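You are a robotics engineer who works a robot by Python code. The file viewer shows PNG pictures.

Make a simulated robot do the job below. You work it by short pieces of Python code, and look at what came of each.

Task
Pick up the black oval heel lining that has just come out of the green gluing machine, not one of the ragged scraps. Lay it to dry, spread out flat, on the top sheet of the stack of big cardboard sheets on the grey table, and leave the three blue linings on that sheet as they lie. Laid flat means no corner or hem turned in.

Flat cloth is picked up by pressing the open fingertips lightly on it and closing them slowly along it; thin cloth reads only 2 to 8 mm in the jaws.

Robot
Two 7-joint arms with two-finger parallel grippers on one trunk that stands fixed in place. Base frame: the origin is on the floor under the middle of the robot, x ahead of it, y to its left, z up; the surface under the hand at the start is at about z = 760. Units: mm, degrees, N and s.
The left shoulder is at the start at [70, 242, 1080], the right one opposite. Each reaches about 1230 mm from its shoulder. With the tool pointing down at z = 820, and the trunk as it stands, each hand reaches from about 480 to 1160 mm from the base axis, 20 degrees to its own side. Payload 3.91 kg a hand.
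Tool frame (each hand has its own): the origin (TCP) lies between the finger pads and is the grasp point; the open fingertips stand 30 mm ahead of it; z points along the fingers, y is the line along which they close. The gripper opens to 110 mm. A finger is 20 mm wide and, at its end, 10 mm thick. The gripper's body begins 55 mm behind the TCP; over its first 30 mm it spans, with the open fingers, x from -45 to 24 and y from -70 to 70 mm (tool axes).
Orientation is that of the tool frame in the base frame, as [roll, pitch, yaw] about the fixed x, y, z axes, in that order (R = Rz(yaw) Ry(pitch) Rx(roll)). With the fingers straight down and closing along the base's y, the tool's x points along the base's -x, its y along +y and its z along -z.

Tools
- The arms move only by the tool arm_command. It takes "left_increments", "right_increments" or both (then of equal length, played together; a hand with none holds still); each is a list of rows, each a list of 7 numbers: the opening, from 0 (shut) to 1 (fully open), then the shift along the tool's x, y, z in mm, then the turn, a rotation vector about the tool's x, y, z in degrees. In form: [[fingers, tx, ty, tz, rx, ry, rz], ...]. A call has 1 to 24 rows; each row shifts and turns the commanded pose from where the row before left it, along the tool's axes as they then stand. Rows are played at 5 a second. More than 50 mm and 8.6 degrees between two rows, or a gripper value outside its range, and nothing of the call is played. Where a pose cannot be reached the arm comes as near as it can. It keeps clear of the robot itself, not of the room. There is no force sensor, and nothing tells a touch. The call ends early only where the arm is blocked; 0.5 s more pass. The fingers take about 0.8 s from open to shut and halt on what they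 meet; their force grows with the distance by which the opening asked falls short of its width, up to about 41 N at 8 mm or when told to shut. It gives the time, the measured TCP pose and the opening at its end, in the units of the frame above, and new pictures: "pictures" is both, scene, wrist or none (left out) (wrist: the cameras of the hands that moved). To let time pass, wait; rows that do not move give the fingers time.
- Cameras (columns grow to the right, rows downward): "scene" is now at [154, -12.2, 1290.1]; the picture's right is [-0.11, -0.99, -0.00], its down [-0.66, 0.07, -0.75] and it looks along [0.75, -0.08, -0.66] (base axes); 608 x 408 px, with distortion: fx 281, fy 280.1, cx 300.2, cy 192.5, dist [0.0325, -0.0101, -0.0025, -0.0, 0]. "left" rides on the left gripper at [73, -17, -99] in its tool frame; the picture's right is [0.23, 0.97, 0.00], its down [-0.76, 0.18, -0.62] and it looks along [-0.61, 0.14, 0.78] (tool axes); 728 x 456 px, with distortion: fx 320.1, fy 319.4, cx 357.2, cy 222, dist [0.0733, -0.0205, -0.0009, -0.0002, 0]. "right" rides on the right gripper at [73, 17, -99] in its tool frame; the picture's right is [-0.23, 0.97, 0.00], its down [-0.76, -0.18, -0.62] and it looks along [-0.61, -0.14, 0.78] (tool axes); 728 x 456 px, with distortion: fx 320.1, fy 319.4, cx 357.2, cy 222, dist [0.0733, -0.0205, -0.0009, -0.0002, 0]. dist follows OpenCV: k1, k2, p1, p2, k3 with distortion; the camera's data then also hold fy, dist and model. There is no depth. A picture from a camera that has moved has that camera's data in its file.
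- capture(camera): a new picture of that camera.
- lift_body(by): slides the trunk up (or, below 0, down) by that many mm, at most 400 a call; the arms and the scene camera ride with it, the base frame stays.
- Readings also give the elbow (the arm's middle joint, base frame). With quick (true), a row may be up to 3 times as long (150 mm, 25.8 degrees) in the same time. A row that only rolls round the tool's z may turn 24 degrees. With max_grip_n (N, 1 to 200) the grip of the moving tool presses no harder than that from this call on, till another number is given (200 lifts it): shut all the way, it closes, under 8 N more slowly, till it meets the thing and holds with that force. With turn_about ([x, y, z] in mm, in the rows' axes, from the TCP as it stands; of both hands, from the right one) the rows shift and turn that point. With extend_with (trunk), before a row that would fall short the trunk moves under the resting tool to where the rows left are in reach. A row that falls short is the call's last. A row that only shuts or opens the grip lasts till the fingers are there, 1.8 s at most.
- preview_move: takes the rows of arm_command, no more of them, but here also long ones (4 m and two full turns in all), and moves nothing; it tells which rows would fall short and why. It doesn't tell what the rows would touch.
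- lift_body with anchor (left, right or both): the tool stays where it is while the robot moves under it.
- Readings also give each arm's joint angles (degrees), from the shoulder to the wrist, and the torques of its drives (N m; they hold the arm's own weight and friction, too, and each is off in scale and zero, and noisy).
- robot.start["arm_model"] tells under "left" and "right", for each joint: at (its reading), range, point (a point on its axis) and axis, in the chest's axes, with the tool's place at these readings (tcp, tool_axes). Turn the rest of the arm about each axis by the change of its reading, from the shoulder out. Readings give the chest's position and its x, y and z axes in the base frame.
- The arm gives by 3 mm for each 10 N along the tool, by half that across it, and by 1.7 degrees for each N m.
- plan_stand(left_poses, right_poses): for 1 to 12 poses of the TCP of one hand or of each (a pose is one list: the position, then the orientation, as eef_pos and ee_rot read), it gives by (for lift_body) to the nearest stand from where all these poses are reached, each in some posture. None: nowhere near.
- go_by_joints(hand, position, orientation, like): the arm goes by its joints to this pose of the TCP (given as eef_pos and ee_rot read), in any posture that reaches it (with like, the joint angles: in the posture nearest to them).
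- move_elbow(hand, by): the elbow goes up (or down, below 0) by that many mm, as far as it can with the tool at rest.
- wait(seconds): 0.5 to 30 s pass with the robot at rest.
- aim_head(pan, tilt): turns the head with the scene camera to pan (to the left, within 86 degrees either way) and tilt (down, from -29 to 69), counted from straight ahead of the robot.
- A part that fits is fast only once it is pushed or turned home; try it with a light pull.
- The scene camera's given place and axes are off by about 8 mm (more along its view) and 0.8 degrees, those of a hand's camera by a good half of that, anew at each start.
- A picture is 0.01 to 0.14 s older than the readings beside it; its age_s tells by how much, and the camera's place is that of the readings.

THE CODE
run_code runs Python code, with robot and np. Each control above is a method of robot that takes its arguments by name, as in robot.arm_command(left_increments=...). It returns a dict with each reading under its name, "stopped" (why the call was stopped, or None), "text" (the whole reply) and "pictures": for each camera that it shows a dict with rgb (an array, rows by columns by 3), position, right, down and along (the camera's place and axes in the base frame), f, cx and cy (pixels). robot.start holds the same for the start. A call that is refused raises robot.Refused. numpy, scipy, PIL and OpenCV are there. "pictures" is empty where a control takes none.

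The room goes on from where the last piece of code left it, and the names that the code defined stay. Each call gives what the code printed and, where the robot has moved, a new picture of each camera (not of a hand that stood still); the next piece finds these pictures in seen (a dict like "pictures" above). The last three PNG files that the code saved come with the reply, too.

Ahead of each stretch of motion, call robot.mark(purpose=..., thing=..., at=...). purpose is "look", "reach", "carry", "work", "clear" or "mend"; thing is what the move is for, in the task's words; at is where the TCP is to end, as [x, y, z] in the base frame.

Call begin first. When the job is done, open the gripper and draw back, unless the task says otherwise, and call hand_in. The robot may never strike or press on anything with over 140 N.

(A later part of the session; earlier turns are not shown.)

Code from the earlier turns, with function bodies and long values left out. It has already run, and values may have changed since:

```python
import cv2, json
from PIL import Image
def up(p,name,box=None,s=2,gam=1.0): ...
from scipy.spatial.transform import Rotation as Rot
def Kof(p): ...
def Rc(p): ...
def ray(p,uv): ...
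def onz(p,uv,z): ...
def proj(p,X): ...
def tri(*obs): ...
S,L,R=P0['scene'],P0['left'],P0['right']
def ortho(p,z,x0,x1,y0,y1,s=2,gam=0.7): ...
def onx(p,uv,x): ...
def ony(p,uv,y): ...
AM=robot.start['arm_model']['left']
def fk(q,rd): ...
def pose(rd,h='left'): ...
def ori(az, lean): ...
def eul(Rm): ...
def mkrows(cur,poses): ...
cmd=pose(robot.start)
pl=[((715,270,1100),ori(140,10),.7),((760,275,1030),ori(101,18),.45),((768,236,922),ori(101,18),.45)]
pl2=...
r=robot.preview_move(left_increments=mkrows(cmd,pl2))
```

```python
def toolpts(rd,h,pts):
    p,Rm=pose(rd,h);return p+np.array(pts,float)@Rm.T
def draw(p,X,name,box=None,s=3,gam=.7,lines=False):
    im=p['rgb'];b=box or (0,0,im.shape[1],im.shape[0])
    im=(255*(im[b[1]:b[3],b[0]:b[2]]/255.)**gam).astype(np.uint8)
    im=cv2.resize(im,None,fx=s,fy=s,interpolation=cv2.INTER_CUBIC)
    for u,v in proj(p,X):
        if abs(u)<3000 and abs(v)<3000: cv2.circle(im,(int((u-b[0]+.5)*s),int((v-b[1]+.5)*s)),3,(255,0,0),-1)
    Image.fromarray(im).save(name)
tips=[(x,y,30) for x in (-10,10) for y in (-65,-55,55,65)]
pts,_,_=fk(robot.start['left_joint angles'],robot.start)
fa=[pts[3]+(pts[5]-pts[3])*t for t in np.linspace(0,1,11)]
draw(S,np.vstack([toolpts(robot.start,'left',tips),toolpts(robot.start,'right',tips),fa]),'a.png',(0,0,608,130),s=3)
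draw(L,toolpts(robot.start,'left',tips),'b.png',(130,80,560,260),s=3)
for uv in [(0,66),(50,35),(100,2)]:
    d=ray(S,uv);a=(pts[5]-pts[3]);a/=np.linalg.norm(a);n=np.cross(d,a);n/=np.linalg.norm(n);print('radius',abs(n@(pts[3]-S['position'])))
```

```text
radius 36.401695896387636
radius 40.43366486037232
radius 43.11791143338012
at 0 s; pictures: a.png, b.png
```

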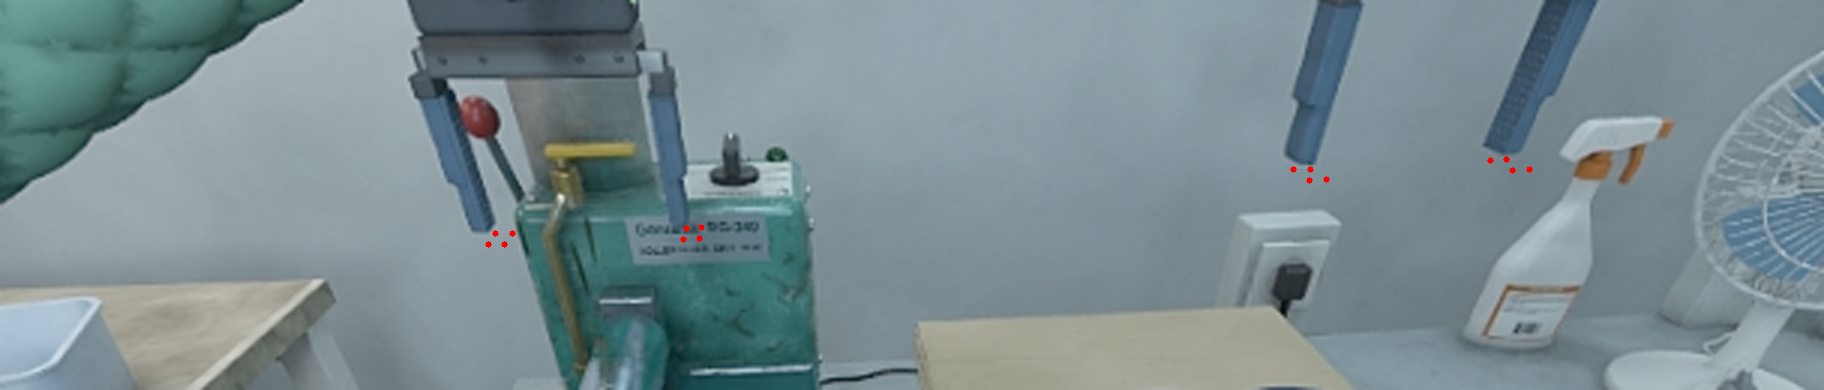

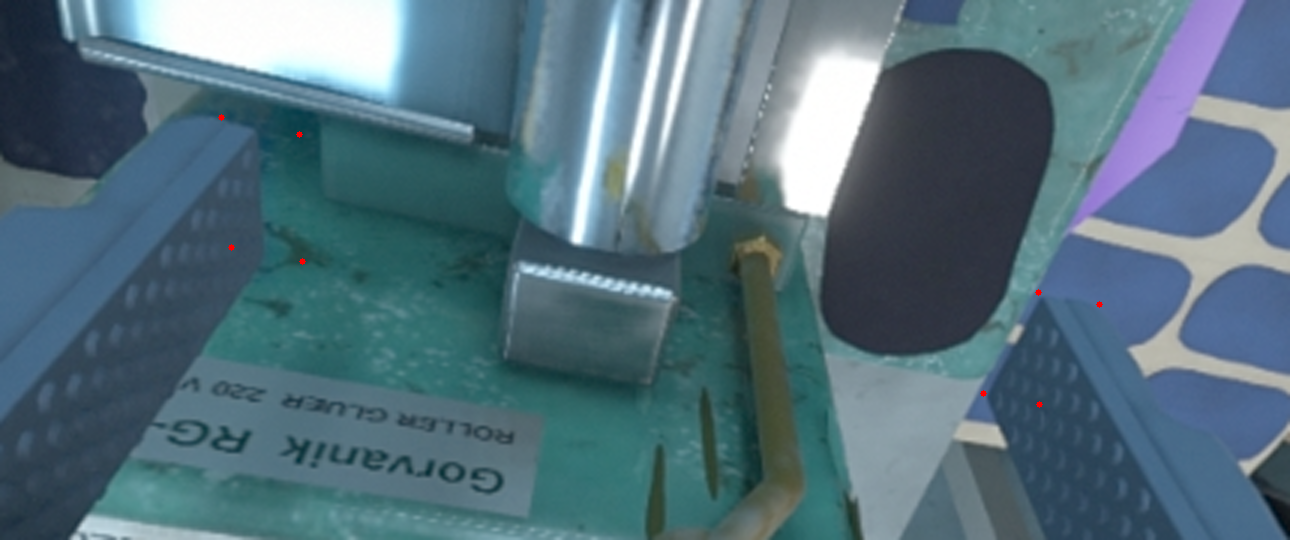

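```python
from scipy.interpolate import CubicSpline, PchipInterpolator
from scipy.spatial.transform import RotationSpline, Slerp
def path(cur,g0,way,n,ease=True):
    # way: list of (pos,R,grip); smooth curve through them in n rows
    Ps=np.array([cur[0]]+[np.array(w[0],float) for w in way]);Rs=Rot.from_matrix([cur[1]]+[w[1] for w in way]);G=[g0]+[w[2] for w in way]
    d=[max(np.linalg.norm(Ps[i+1]-Ps[i]),5*np.degrees((Rs[i].inv()*Rs[i+1]).magnitude()),1e-3) for i in range(len(way))]
    s=np.r_[0,np.cumsum(d)];s/=s[-1]
    u=np.arange(1,n+1)/n
    if ease: u=0.5*u+0.5*(3*u**2-2*u**3)
    u=np.clip(u,0,1)
    Pp=PchipInterpolator(s,Ps)(u);Rr=Slerp(s,Rs)(u).as_matrix();Gg=np.interp(u,s,G)
    return list(zip(Pp,Rr,Gg))
LOG=[]
def go(poses,pictures='both',**kw):
    global cmd,grip,last
    rows=mkrows(cmd,poses)
    r=robot.arm_command(left_increments=rows,pictures=pictures,**kw)
    cmd=(np.array(poses[-1][0],float),poses[-1][1]);grip=poses[-1][2];last=r;LOG.append(r)
    p,Rm=pose(r)
    print('stopped',r['stopped'],'t',r['clock'],'pos',p,'err',p-cmd[0],'roterr',Rot.from_matrix(cmd[1].T@Rm).as_rotvec(degrees=True),'gap',r['left_finger_gap'])
    print(' elbow',r['left_elbow'],'q',r['left_joint angles'],'tau',r['left_joint torques'],'chest',r['chest position'])
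    return r
grip=1.0
Rg=ori(101,18)
G0=np.array([768,243,917.])
pre=G0-120*Rg[:,2]
ps=path(cmd,grip,[((718,245,1110),ori(138,10),.7),(pre,Rg,.42)],14)
rows=np.array(mkrows(cmd,ps));print(np.linalg.norm(rows[:,1:4],axis=1),np.linalg.norm(rows[:,4:],axis=1))
print(robot.preview_move(left_increments=rows.tolist())['text'])
robot.mark(purpose='reach',thing='black oval heel lining',at=G0.tolist())
r1=go(ps)
```

```text
[13.6 17.1 19.3 20.1 19.5 17.5 14.3 11.5 14.2 16.8 17.8 17.1 15.  11.8] [3.5 4.6 5.4 6.1 6.7 7.  7.2 7.2 7.  6.7 6.1 5.4 4.6 3.5]
every row is in reach
stopped None t 4.0 pos [ 762.4  280.8 1031.8] err [1.5 1.4 0.7] roterr [ 0.  -0.1 -0. ] gap 46.0
 elbow [396.5, 674.5, 1076.0] q [87.3, 56.6, -71.0, 105.2, 101.6, -90.4, -29.0] tau [31.37, 2.66, 29.08, -1.07, -0.02, 0.01, 0.12] chest [8.6, -0.7, 1078.6]
at 4 s; pictures: scene, left
```

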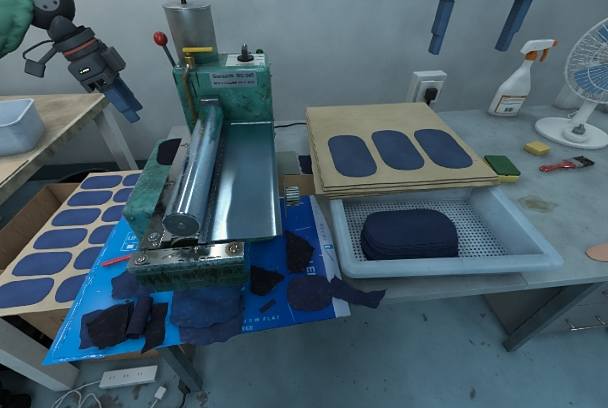

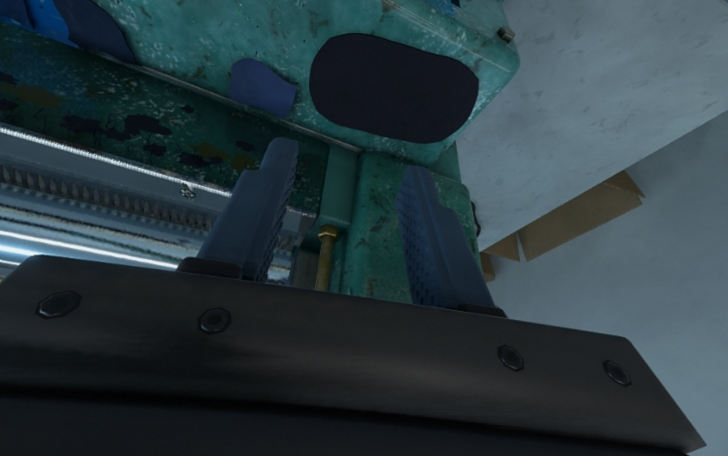

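```python
L1=r1['pictures']['left'];S1=r1['pictures']['scene']
print({a:b for a,b in L1.items() if a!='rgb'})
up(L1,'a.png',(200,0,560,260),s=4,gam=0.55)
def outline(p,seed,box,s=4,th=None):
    im=cv2.GaussianBlur(p['rgb'],(0,0),0.6)[box[1]:box[3],box[0]:box[2]].astype('f4')
    im=cv2.resize(im,None,fx=s,fy=s,interpolation=cv2.INTER_CUBIC)
    f=im[...,1]-0.5*(im[...,0]+im[...,2])*0.8
    m=(f<th).astype('u1')
    m=cv2.morphologyEx(m,cv2.MORPH_OPEN,np.ones((9,9)))
    n,lab=cv2.connectedComponents(m);m=(lab==lab[(seed[1]-box[1])*s,(seed[0]-box[0])*s]).astype('u1')
    c=max(cv2.findContours(m,cv2.RETR_EXTERNAL,cv2.CHAIN_APPROX_NONE)[0],key=len)[:,0]
    return (c+.5)/s-.5+box[:2]
for p,uvs in ((L1,[(390,85),(300,40),(490,80),(400,25),(380,145)]),(L,[(445,145),(470,80),(490,120),(450,202)])):
    print([p['rgb'][v-1:v+2,u-1:u+2].mean((0,1)).round().tolist() for u,v in uvs])
o1=outline(L1,(390,85),(290,15,500,160),th=12)
o0=outline(L,(445,145),(395,85,495,210),th=22)
im=np.zeros((1,1))
def drawuv(p,uv,box,s=4,gam=.6):
    im=(255*(p['rgb'][box[1]:box[3],box[0]:box[2]]/255.)**gam).astype(np.uint8);im=cv2.resize(im,None,fx=s,fy=s,interpolation=cv2.INTER_CUBIC)
    for u,v in uv: cv2.circle(im,(int((u-box[0]+.5)*s),int((v-box[1]+.5)*s)),1,(255,0,0),-1)
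    return im
Image.fromarray(np.hstack([drawuv(L1,o1[::8],(290,10,500,170)),drawuv(L,o0[::8],(380,70,510,230))])).save('b.png')
for z in (870,880,890):
    for o,p in((o0,L),(o1,L1)):
        X=onz(p,o,z);print(z,cv2.minAreaRect(X[:,:2].astype('f4')))
```

```text
{'position': array([ 725.5,  376.7, 1103. ]), 'right': array([ 0.9,  0.4, -0.1]), 'down': array([ 0.3, -0.5,  0.8]), 'along': array([ 0.3, -0.8, -0.6]), 'f': 320.1, 'cx': 357.2, 'cy': 222.0, 'fy': 319.4, 'dist': array([ 0.1, -0. , -0. , -0. ,  0. ]), 'model': 'radial', 'age_s': 0.029}
[[18.0, 22.0, 31.0], [41.0, 90.0, 94.0], [64.0, 117.0, 126.0], [38.0, 88.0, 90.0], [33.0, 70.0, 73.0]]
[[25.0, 28.0, 37.0], [68.0, 112.0, 114.0], [66.0, 112.0, 115.0], [60.0, 115.0, 118.0]]
870 ((805.234130859375, 242.147216796875), (131.97686767578125, 80.72987365722656), 9.00812816619873)
870 ((802.0316772460938, 232.68362426757812), (134.6484375, 81.83991241455078), 9.71747875213623)
880 ((801.0376586914062, 238.3025665283203), (128.25819396972656, 78.45515441894531), 9.008132934570312)
880 ((798.7470092773438, 238.8645782470703), (128.8695068359375, 78.32745361328125), 9.717463493347168)
890 ((796.8412475585938, 234.45790100097656), (124.53949737548828, 76.18042755126953), 9.008126258850098)
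890 ((795.46240234375, 245.04556274414062), (123.09065246582031, 74.81501770019531), 9.717480659484863)
at 4 s; pictures: a.png, b.png
```

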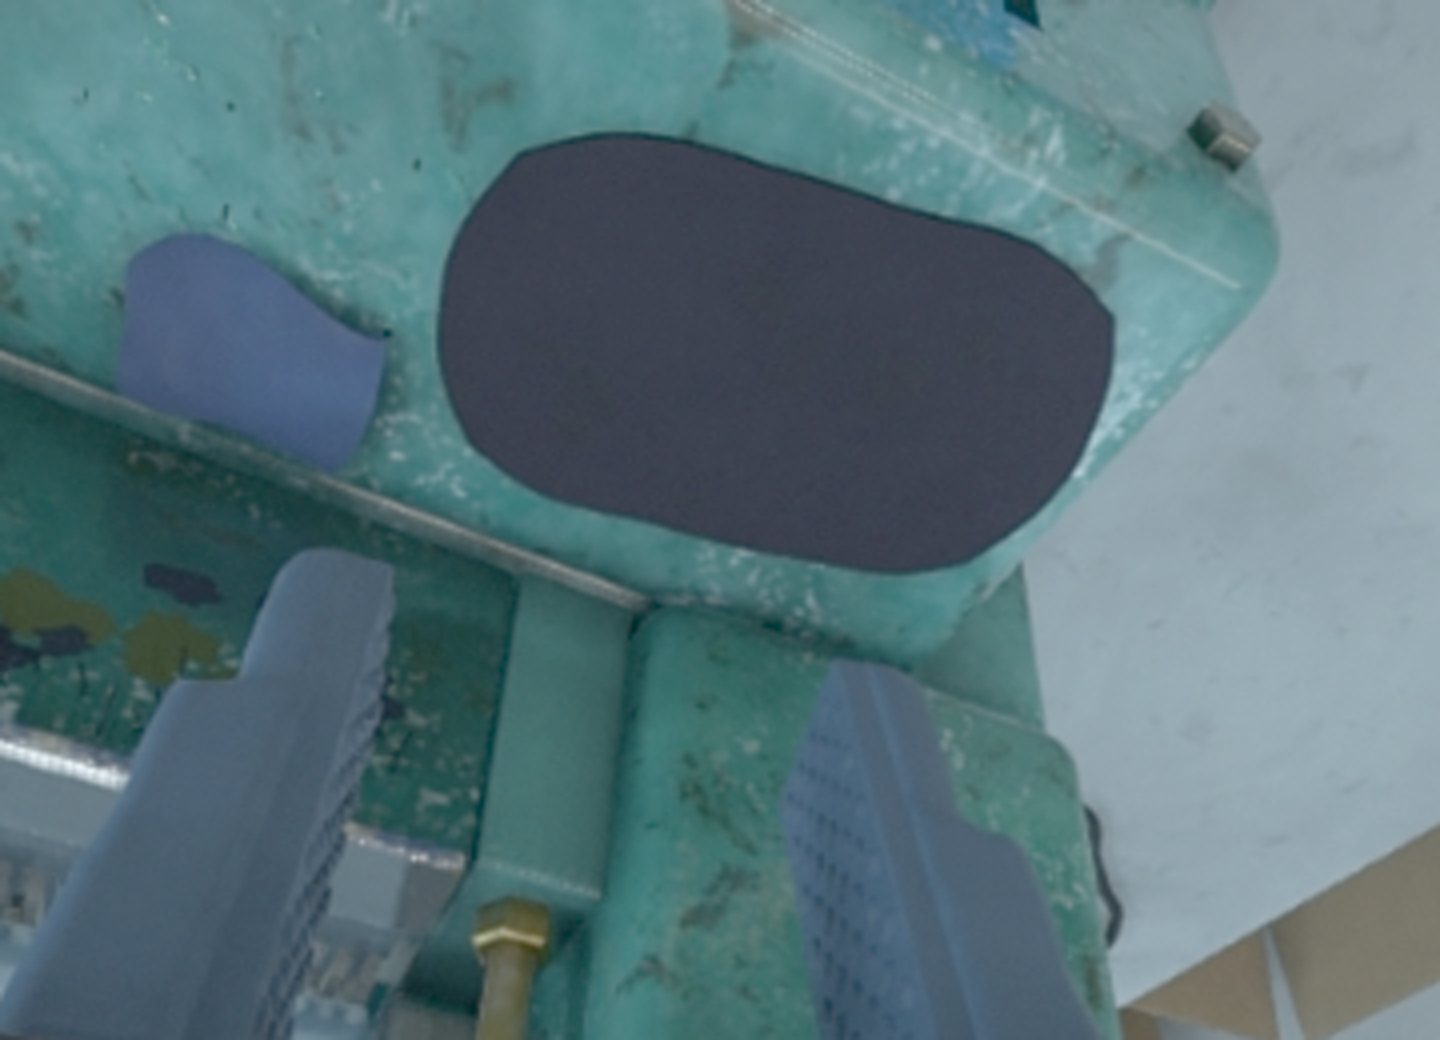

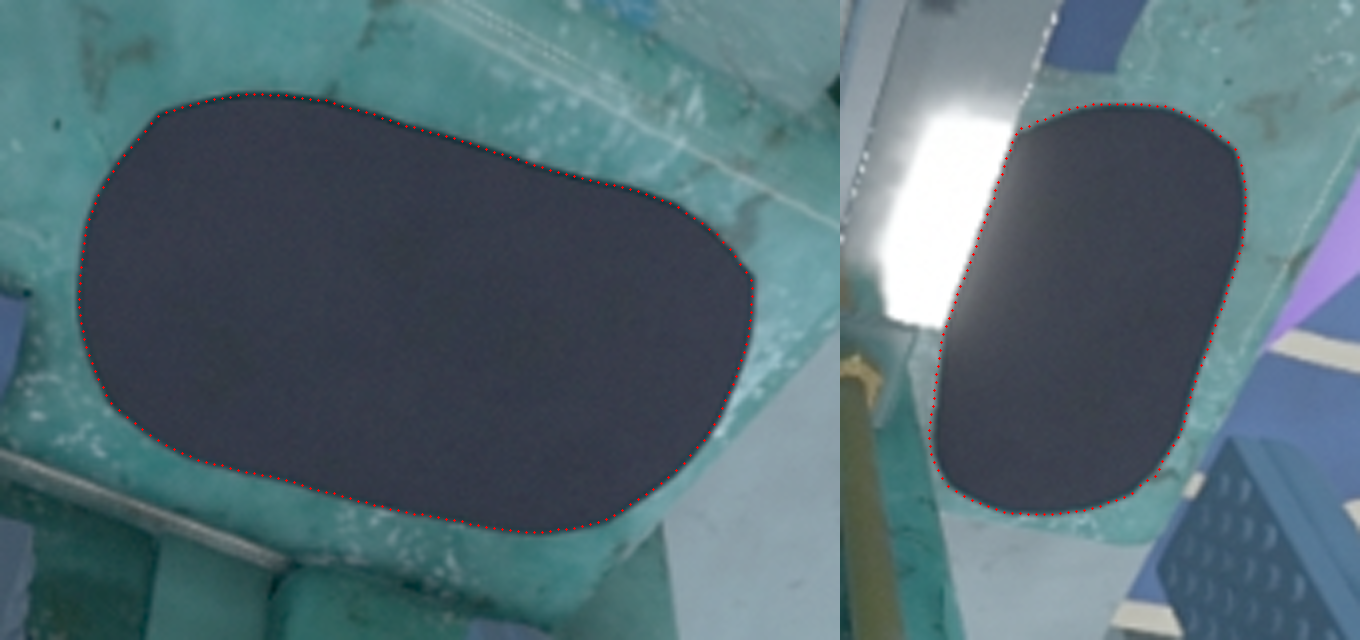

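```python
from scipy.optimize import least_squares
from scipy.spatial import cKDTree
def corr(p,d):
    q=dict(p);M=Rc(p);q['position']=p['position']+M@d[:3];M=M@Rot.from_rotvec(np.radians(d[3:6])).as_matrix()
    q['right'],q['down'],q['along']=M.T;return q
def c4(x,y,b,s): return ((x+.5)/s-.5+b[0],(y+.5)/s-.5+b[1])
fobs=[(robot.start,L,-1,1,c4(255,130,(130,80),3)),(robot.start,L,1,1,c4(1040,295,(130,80),3)),(robot.start,L,-1,-1,c4(262,250,(130,80),3)),(robot.start,L,1,-1,c4(987,392,(130,80),3)),
      (r1,L1,-1,1,c4(390,568,(200,0),4)),(r1,L1,1,1,c4(838,662,(200,0),4)),(r1,L1,1,-1,c4(785,800,(200,0),4))]
# features: (L,L1,S)
feats=[[c4(510,127,(300,0),4),(187,190),c4(420,328,(100,80),5)],
       [c4(330,660,(300,0),4),c4(512,925,(200,0),4),c4(466,213,(100,80),5)],
       [c4(707,360,(300,0),4),c4(416,164,(200,0),4),None],
       [c4(596,351,(300,0),4),c4(386,340,(200,0),4),None],
       [c4(218,712,(300,0),4),None,c4(502,102,(100,80),5)],
       [c4(12,678,(300,0),4),None,c4(586,100,(100,80),5)]]
o0v=o0[(o0[:,0]>428)|(o0[:,1]>170)][::25]
sobs=[(robot.start,'left',(0,60,30),c4(481,227,(0,0),3)),(robot.start,'left',(0,-60,30),c4(678,221,(0,0),3)),(robot.start,'right',(0,60,30),c4(1301,159,(0,0),3)),(robot.start,'right',(0,-60,30),c4(1503,150,(0,0),3))]
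def res(v):
    d=v[:6];ds=v[6:12];z=v[12];hw,tz=v[13:15];out=[d[:3]/3,d[3:]/.35,ds[:3]/6,ds[3:]/.6,[(hw-9)/1,(tz-29.5)/1]]
    for rd,p,sy,sx,uv in fobs:
        out.append((proj(corr(p,d),toolpts(rd,'left',[(sx*hw,sy*rd['left_finger_gap']/2,tz)]))[0]-uv)/1.5)
    cams=[corr(L,d),corr(L1,d),corr(S,ds)]
    for f in feats:
        ob=[(c,uv) for c,uv in zip(cams,f) if uv is not None];X=tri(*ob)[0]
        for c,uv in ob: out.append((proj(c,X)[0]-uv)/1.0)
    for rd,h,pt,uv in sobs: out.append((proj(cams[2],toolpts(rd,h,[pt]))[0]-uv)/1.0)
    A=onz(cams[1],o1,z)[:,:2];B=onz(cams[0],o0v,z)[:,:2]
    dd,i=cKDTree(A).query(B);t=A[(i+8)%len(A)]-A[i-8];t/=np.linalg.norm(t,axis=1)[:,None];e=B-A[i]
    out.append((e[:,0]*t[:,1]-e[:,1]*t[:,0])/2.0)
    return np.concatenate(out)
s=least_squares(res,np.r_[np.zeros(12),880,9,29.5],diff_step=None,loss='soft_l1')
np.set_printoptions(precision=2)
print(s.x);print(s.fun.round(1));print(np.sqrt(np.diag(np.linalg.inv(s.jac.T@s.jac))))
dL,dS,zl=s.x[:6],s.x[6:12],s.x[12]
print(cv2.minAreaRect(onz(corr(L1,dL),o1,zl)[:,:2].astype('f4')))
cams=[corr(L,dL),corr(L1,dL),corr(S,dS)]
for f in feats: print(tri(*[(c,uv) for c,uv in zip(cams,f) if uv is not None]))
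```

```text
[  2.31   0.72   6.74   0.09   0.09   0.05   4.62   2.47   4.99  -0.35   0.27   0.05 883.49   9.2   28.8 ]
[ 0.8  0.2  2.2  0.2  0.3  0.1  0.8  0.4  0.8 -0.6  0.4  0.1  0.2 -0.7 -0.1 -1.4 -0.6 -1.  -0.1 -0.3 -0.7 -0.6  3.3  1.7 -0.2  1.2 -0.1  1.   1.6
 -0.1  0.2  0.3  0.5  0.1  1.3 -0.9  0.7  0.4  0.4 -0.1  0.  -0.   0.   0.  -0.1  0.2 -0.3 -0.2 -1.1  0.  -0.4  0.1 -0.7  0.1 -0.2  0.1  0.3 -0.8
 -0.  -0.5  0.2  0.2 -0.1  0.1  0.2  0.3  0.1  0.4  0.7  0.6  0.2  0.3  0.2 -0.1  0.2  0.1  0.1 -0.1  0.5 -0.   0.1  0.1 -0.   0.2  0.   0.2  0.3
  0.2  0.3  0.1  0.1  0.2  0.1  0.2  0.2  0.   0.1]
[0.7  1.01 1.23 0.22 0.2  0.25 5.   4.44 2.23 0.46 0.39 0.23 1.76 0.4  1.19]
((801.069091796875, 239.05287170410156), (124.85124206542969, 75.77129364013672), 9.72606086730957)
(array([684.86, 165.33, 967.24]), [[1.6, -0.1], [0.2, 0.3], [0.5, 0.1]])
(array([786.55, 163.29, 967.09]), [[1.3, -0.9], [0.7, 0.4], [0.4, -0.1]])
(array([729.28, 248.75, 883.06]), [[0.0, -0.0], [0.0, 0.0]])
(array([732.26, 219.3 , 888.05]), [[-0.1, 0.2], [-0.3, -0.2]])
(array([ 772.77,  133.12, 1025.1 ]), [[-1.1, 0.0], [-0.4, 0.1]])
(array([ 775.14,   97.56, 1023.54]), [[-0.7, 0.1], [-0.2, 0.1]])
at 4 s; pictures: none, as the robot has not moved
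```

```python
Rg=ori(99.7,13)
off=np.array([1.3,1.2,0.6])
G0=np.array([771.5,237,914.3])-off
ps=path(cmd,grip,[(G0+[0,0,10],Rg,40/110)],9)
robot.mark(purpose='reach',thing='black oval heel lining',at=G0.tolist())
r2=go(ps)
L2=r2['pictures']['left']
o2=None
im=drawuv(L2,proj(corr(L2,dL),onz(corr(L1,dL),o1[::10],zl)),(230,60,620,320),s=3,gam=.55)
Image.fromarray(im).save('a.png')
up(r2['pictures']['scene'],'b.png',(60,0,260,200),s=4,gam=.7)
```

```text
stopped None t 6.3 pos [770.4 236.4 926.6] err [0.2 0.6 2.9] roterr [-0.03 -0.    0.29] gap 40.1
 elbow [422.9, 649.2, 1046.4] q [83.6, 52.7, -77.2, 106.1, 93.9, -86.4, -27.6] tau [33.14, 3.99, 29.67, -0.28, -0.06, 0.05, 0.09] chest [10.0, -0.3, 1076.9]
at 6 s; pictures: scene, left, a.png, b.png
```

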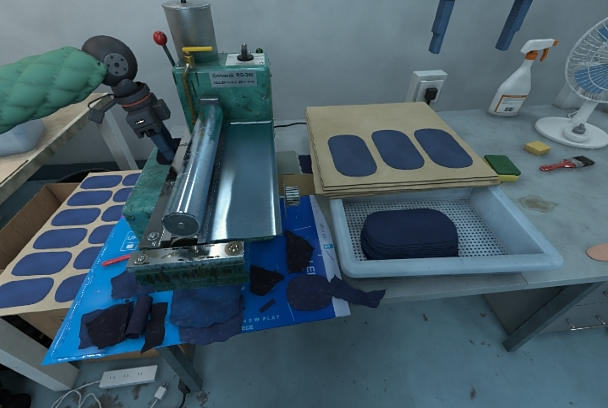

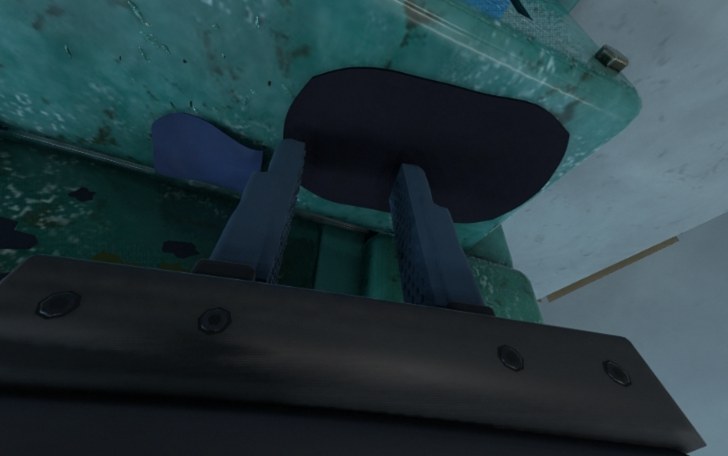

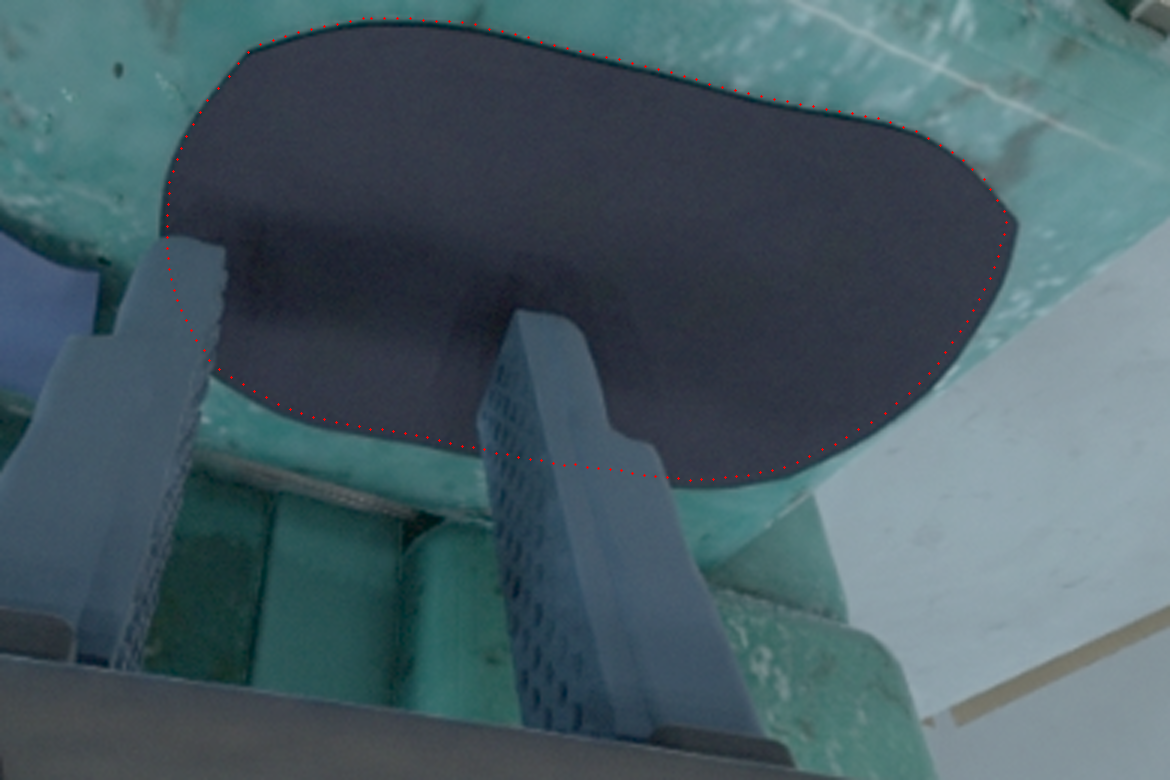

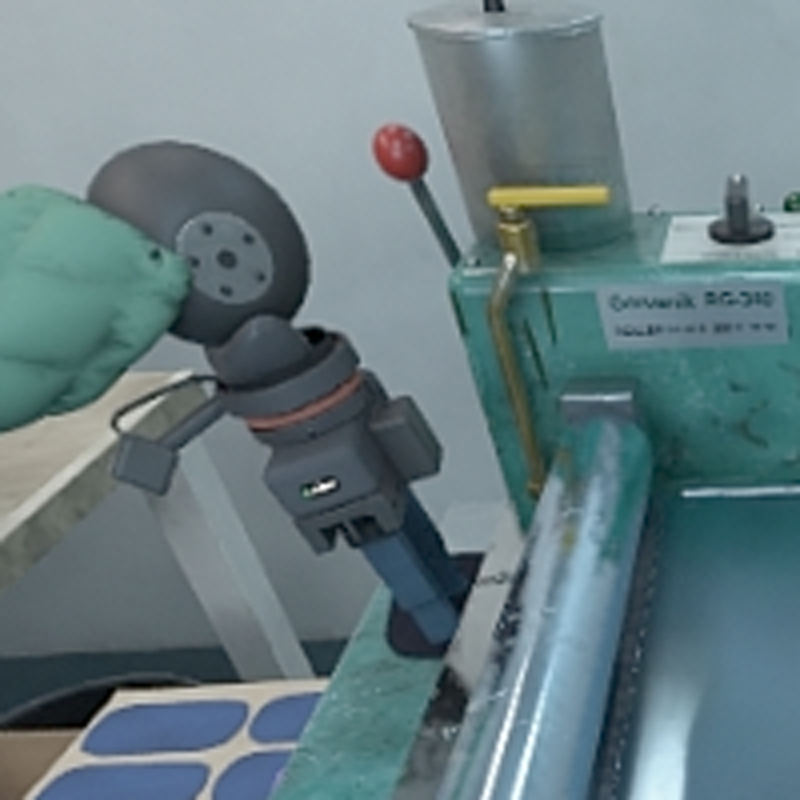

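```python
o2=outline(L2,(450,130),(270,50,590,240),th=12)
o2v=o2[((o2[:,1]<135)|(o2[:,0]>460))][::30]
o2v=np.vstack([o2v,[c4(x,y,(230,60),3) for x,y in [(250,392),(320,424),(400,439),(460,452)]]])
fobs+= [(r2,L2,-1,1,c4(224,247,(230,60),3)),(r2,L2,1,1,c4(518,311,(230,60),3)),(r2,L2,1,-1,c4(478,418,(230,60),3))]
def res2(v):
    d=v[:6];z=v[12]
    A=onz(corr(L1,d),o1,z)[:,:2];B=onz(corr(L2,d),o2v,z)[:,:2]
    dd,i=cKDTree(A).query(B);t=A[(i+8)%len(A)]-A[i-8];t/=np.linalg.norm(t,axis=1)[:,None];e=B-A[i]
    return np.r_[res(v),(e[:,0]*t[:,1]-e[:,1]*t[:,0])/1.0]
s2=least_squares(res2,s.x,loss='soft_l1');print(s2.x,s2.fun[-len(o2v):].round(1))
dL,dS,zl=s2.x[:6],s2.x[6:12],s2.x[12]
print(cv2.minAreaRect(onz(corr(L1,dL),o1,zl)[:,:2].astype('f4')))
print(toolpts(r2,'left',[(9,-20,30),(9,20,30),(-9,-20,30)]))
X=onz(corr(L2,dL),o2v,zl);p,Rm=pose(r2);T=(X-p)@Rm;print(T[:,1].min(),T[:,1].max())
Image.fromarray(drawuv(L2,o2v,(230,40,620,300),s=3,gam=.55)).save('a.png')
```

```text
[  2.27   0.22   8.98  -0.09   0.2    0.1    4.4    2.53   5.07  -0.31   0.26   0.09 886.03   9.31  29.41] [ 0.2  0.2  0.3  0.3  0.2  0.4  0.5  0.5  0.4  0.6  0.7  0.8  1.   1.   0.5  0.9  0.4  0.2  0.   0.2  0.3  0.5  0.2  0.4  0.1  0.2  0.2  0.2  0.2
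  0.2  0.2  0.1 -0.3 -0.3 -0.1 -0.1 -0.1  0.   0.  -0.   0.2  0.1 -0.   0.1  0.1 -0.1  0.  -0.   0.2 -0.1  0.1  0.   0.1  0.1 -0.   0.1 -0.1  0.2
  0.3  0.1  0.2 -0.5 -0.2  0.1  0.3]
((801.1820068359375, 239.45291137695312), (122.78203582763672, 74.6069107055664), 9.731244087219238)
[[750.39 235.13 895.31]
 [789.85 241.68 895.38]
 [753.26 217.82 899.36]]
-31.47186888591234 92.2473691447424
at 6 s; pictures: a.png
```

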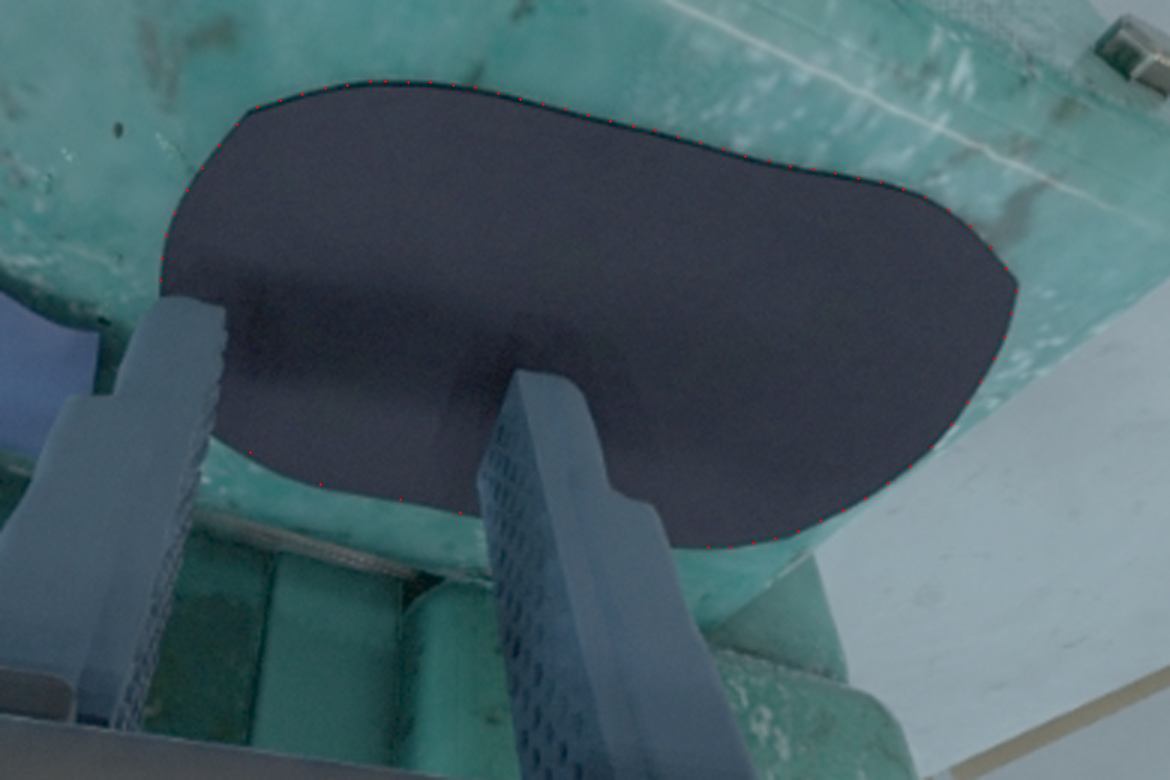

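```python
tgt=cmd[0]+np.array([0,0,-12])+1.5*Rg[:,1]
robot.mark(purpose='reach',thing='black oval heel lining',at=tgt.tolist())
r3=go(path(cmd,grip,[(tgt,Rg,grip)],4),pictures='wrist')
up(r3['pictures']['left'],'a.png',(230,40,620,300),s=3,gam=.5)
```

```text
stopped None t 7.5 pos [772.5 237.2 917.6] err [0.82 1.15 5.9 ] roterr [-0.03 -0.    0.29] gap 40.1
 elbow [422.1, 651.7, 1044.9] q [82.9, 52.7, -77.3, 105.8, 93.4, -85.9, -28.0] tau [27.65, 2.39, 22.4, -0.16, -0.27, -0.05, 0.09] chest [8.7, -1.4, 1077.8]
at 8 s; pictures: scene, left, a.png
```

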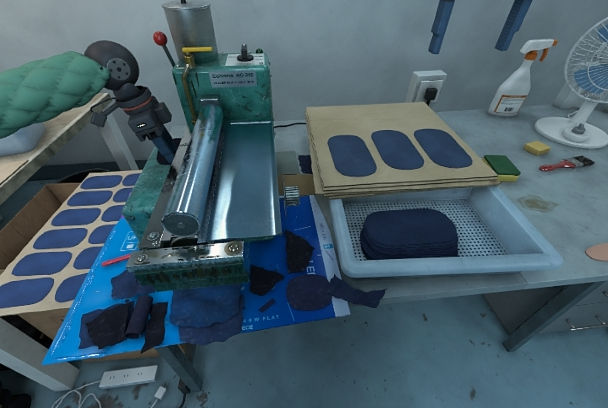

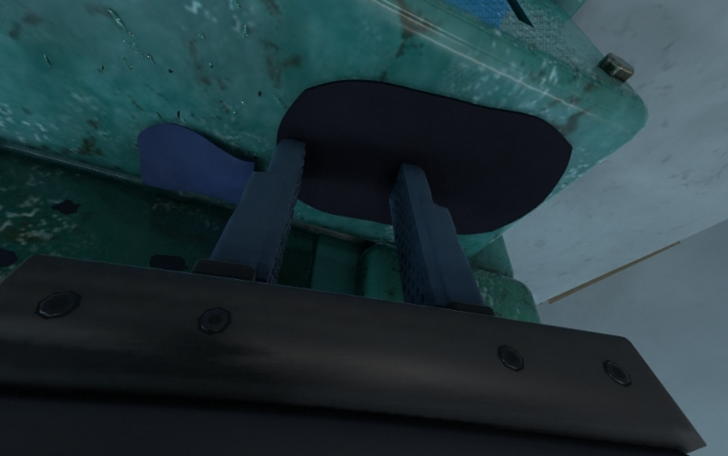

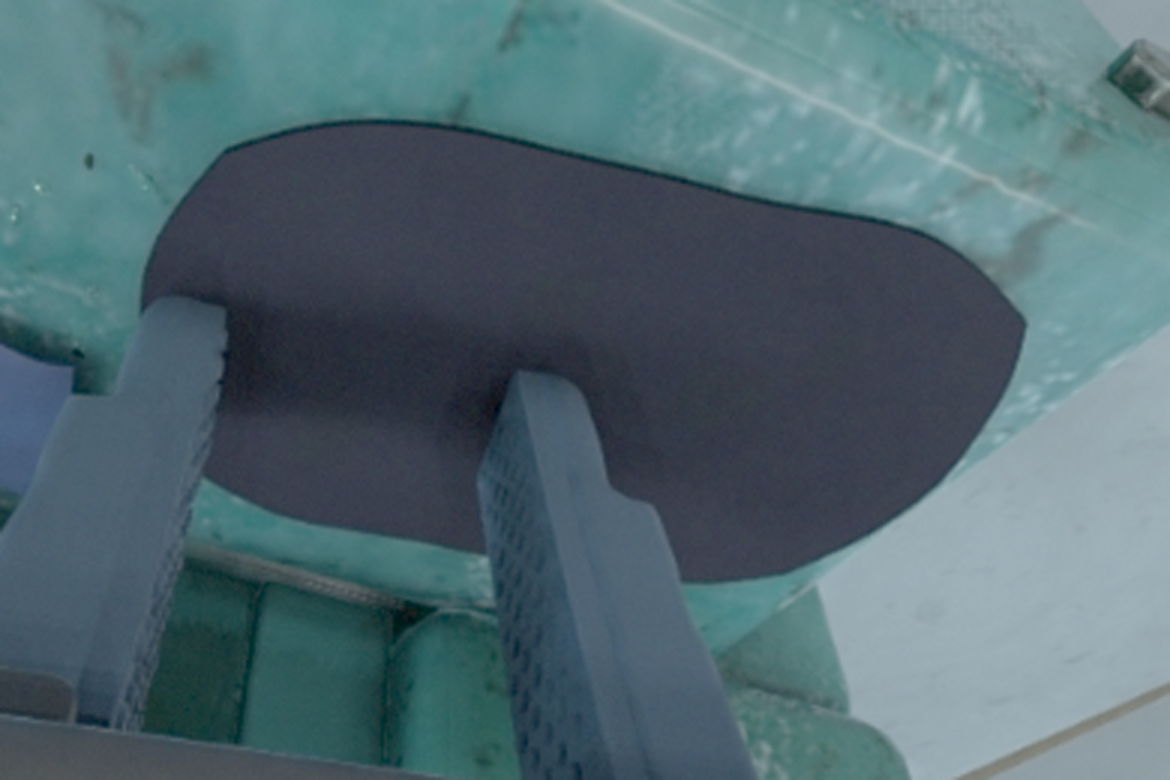

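```python
robot.mark(purpose='work',thing='black oval heel lining',at=[772.5,237.2,917.6])
ps=[(cmd[0],cmd[1],g/110) for g in (36,32,28,24,20,16,12,8,4,0,0)]
r4=go(ps,pictures='wrist')
up(r4['pictures']['left'],'a.png',(230,40,620,300),s=3,gam=.5)
```

```text
stopped None t 11.7 pos [773.4 237.4 919.2] err [1.72 1.35 7.5 ] roterr [-0.13 -0.    0.29] gap 8.9
 elbow [425.0, 646.9, 1040.7] q [82.8, 52.6, -77.2, 105.7, 93.3, -86.0, -27.9] tau [27.28, 4.02, 21.91, -0.21, -0.23, -0.13, 0.11] chest [8.7, -1.3, 1077.7]
at 12 s; pictures: scene, left, a.png
```

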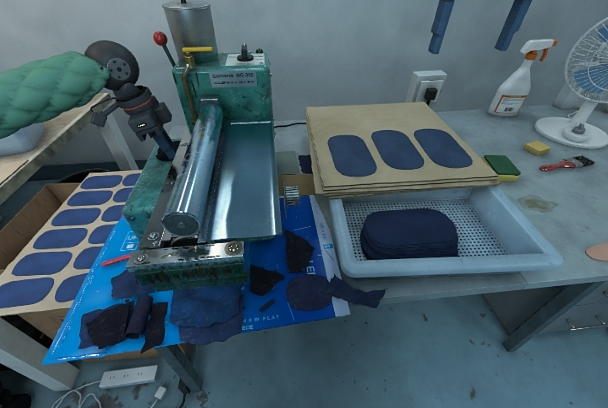

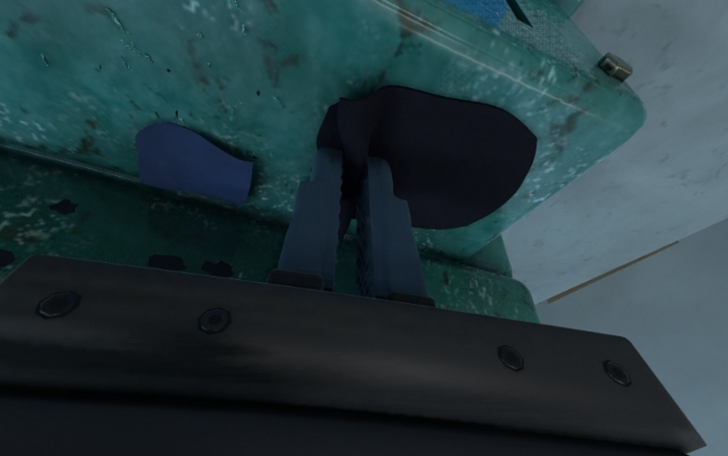

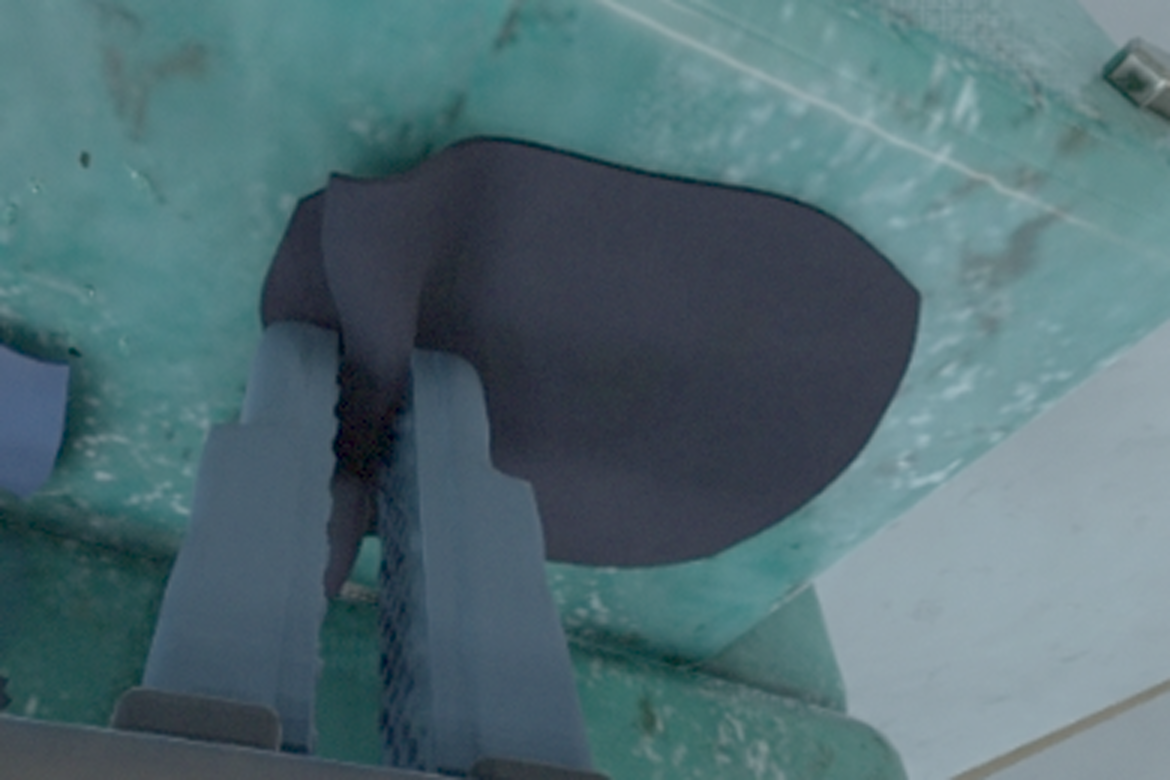

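```python
tgt=np.array([735,268,1050.])
robot.mark(purpose='carry',thing='black oval heel lining',at=tgt.tolist())
r5=go(path(cmd,0,[((772,246,965),Rg,0),(tgt,ori(112,13),0)],10))
up(r5['pictures']['left'],'a.png',(230,40,620,300),s=3,gam=.5)
up(r5['pictures']['scene'],'b.png',(60,20,260,220),s=4,gam=.7)
```

```text
stopped None t 14.2 pos [ 736.4  268.2 1051.5] err [1.4 0.2 1.5] roterr [-0.13 -0.4   0.29] gap 8.9
 elbow [396.0, 671.8, 1094.8] q [90.4, 56.4, -72.3, 109.4, 99.1, -93.5, -13.8] tau [30.29, 1.36, 28.13, -1.64, -0.22, 0.05, 0.12] chest [8.8, -0.1, 1081.1]
at 14 s; pictures: scene, left, a.png, b.png
```

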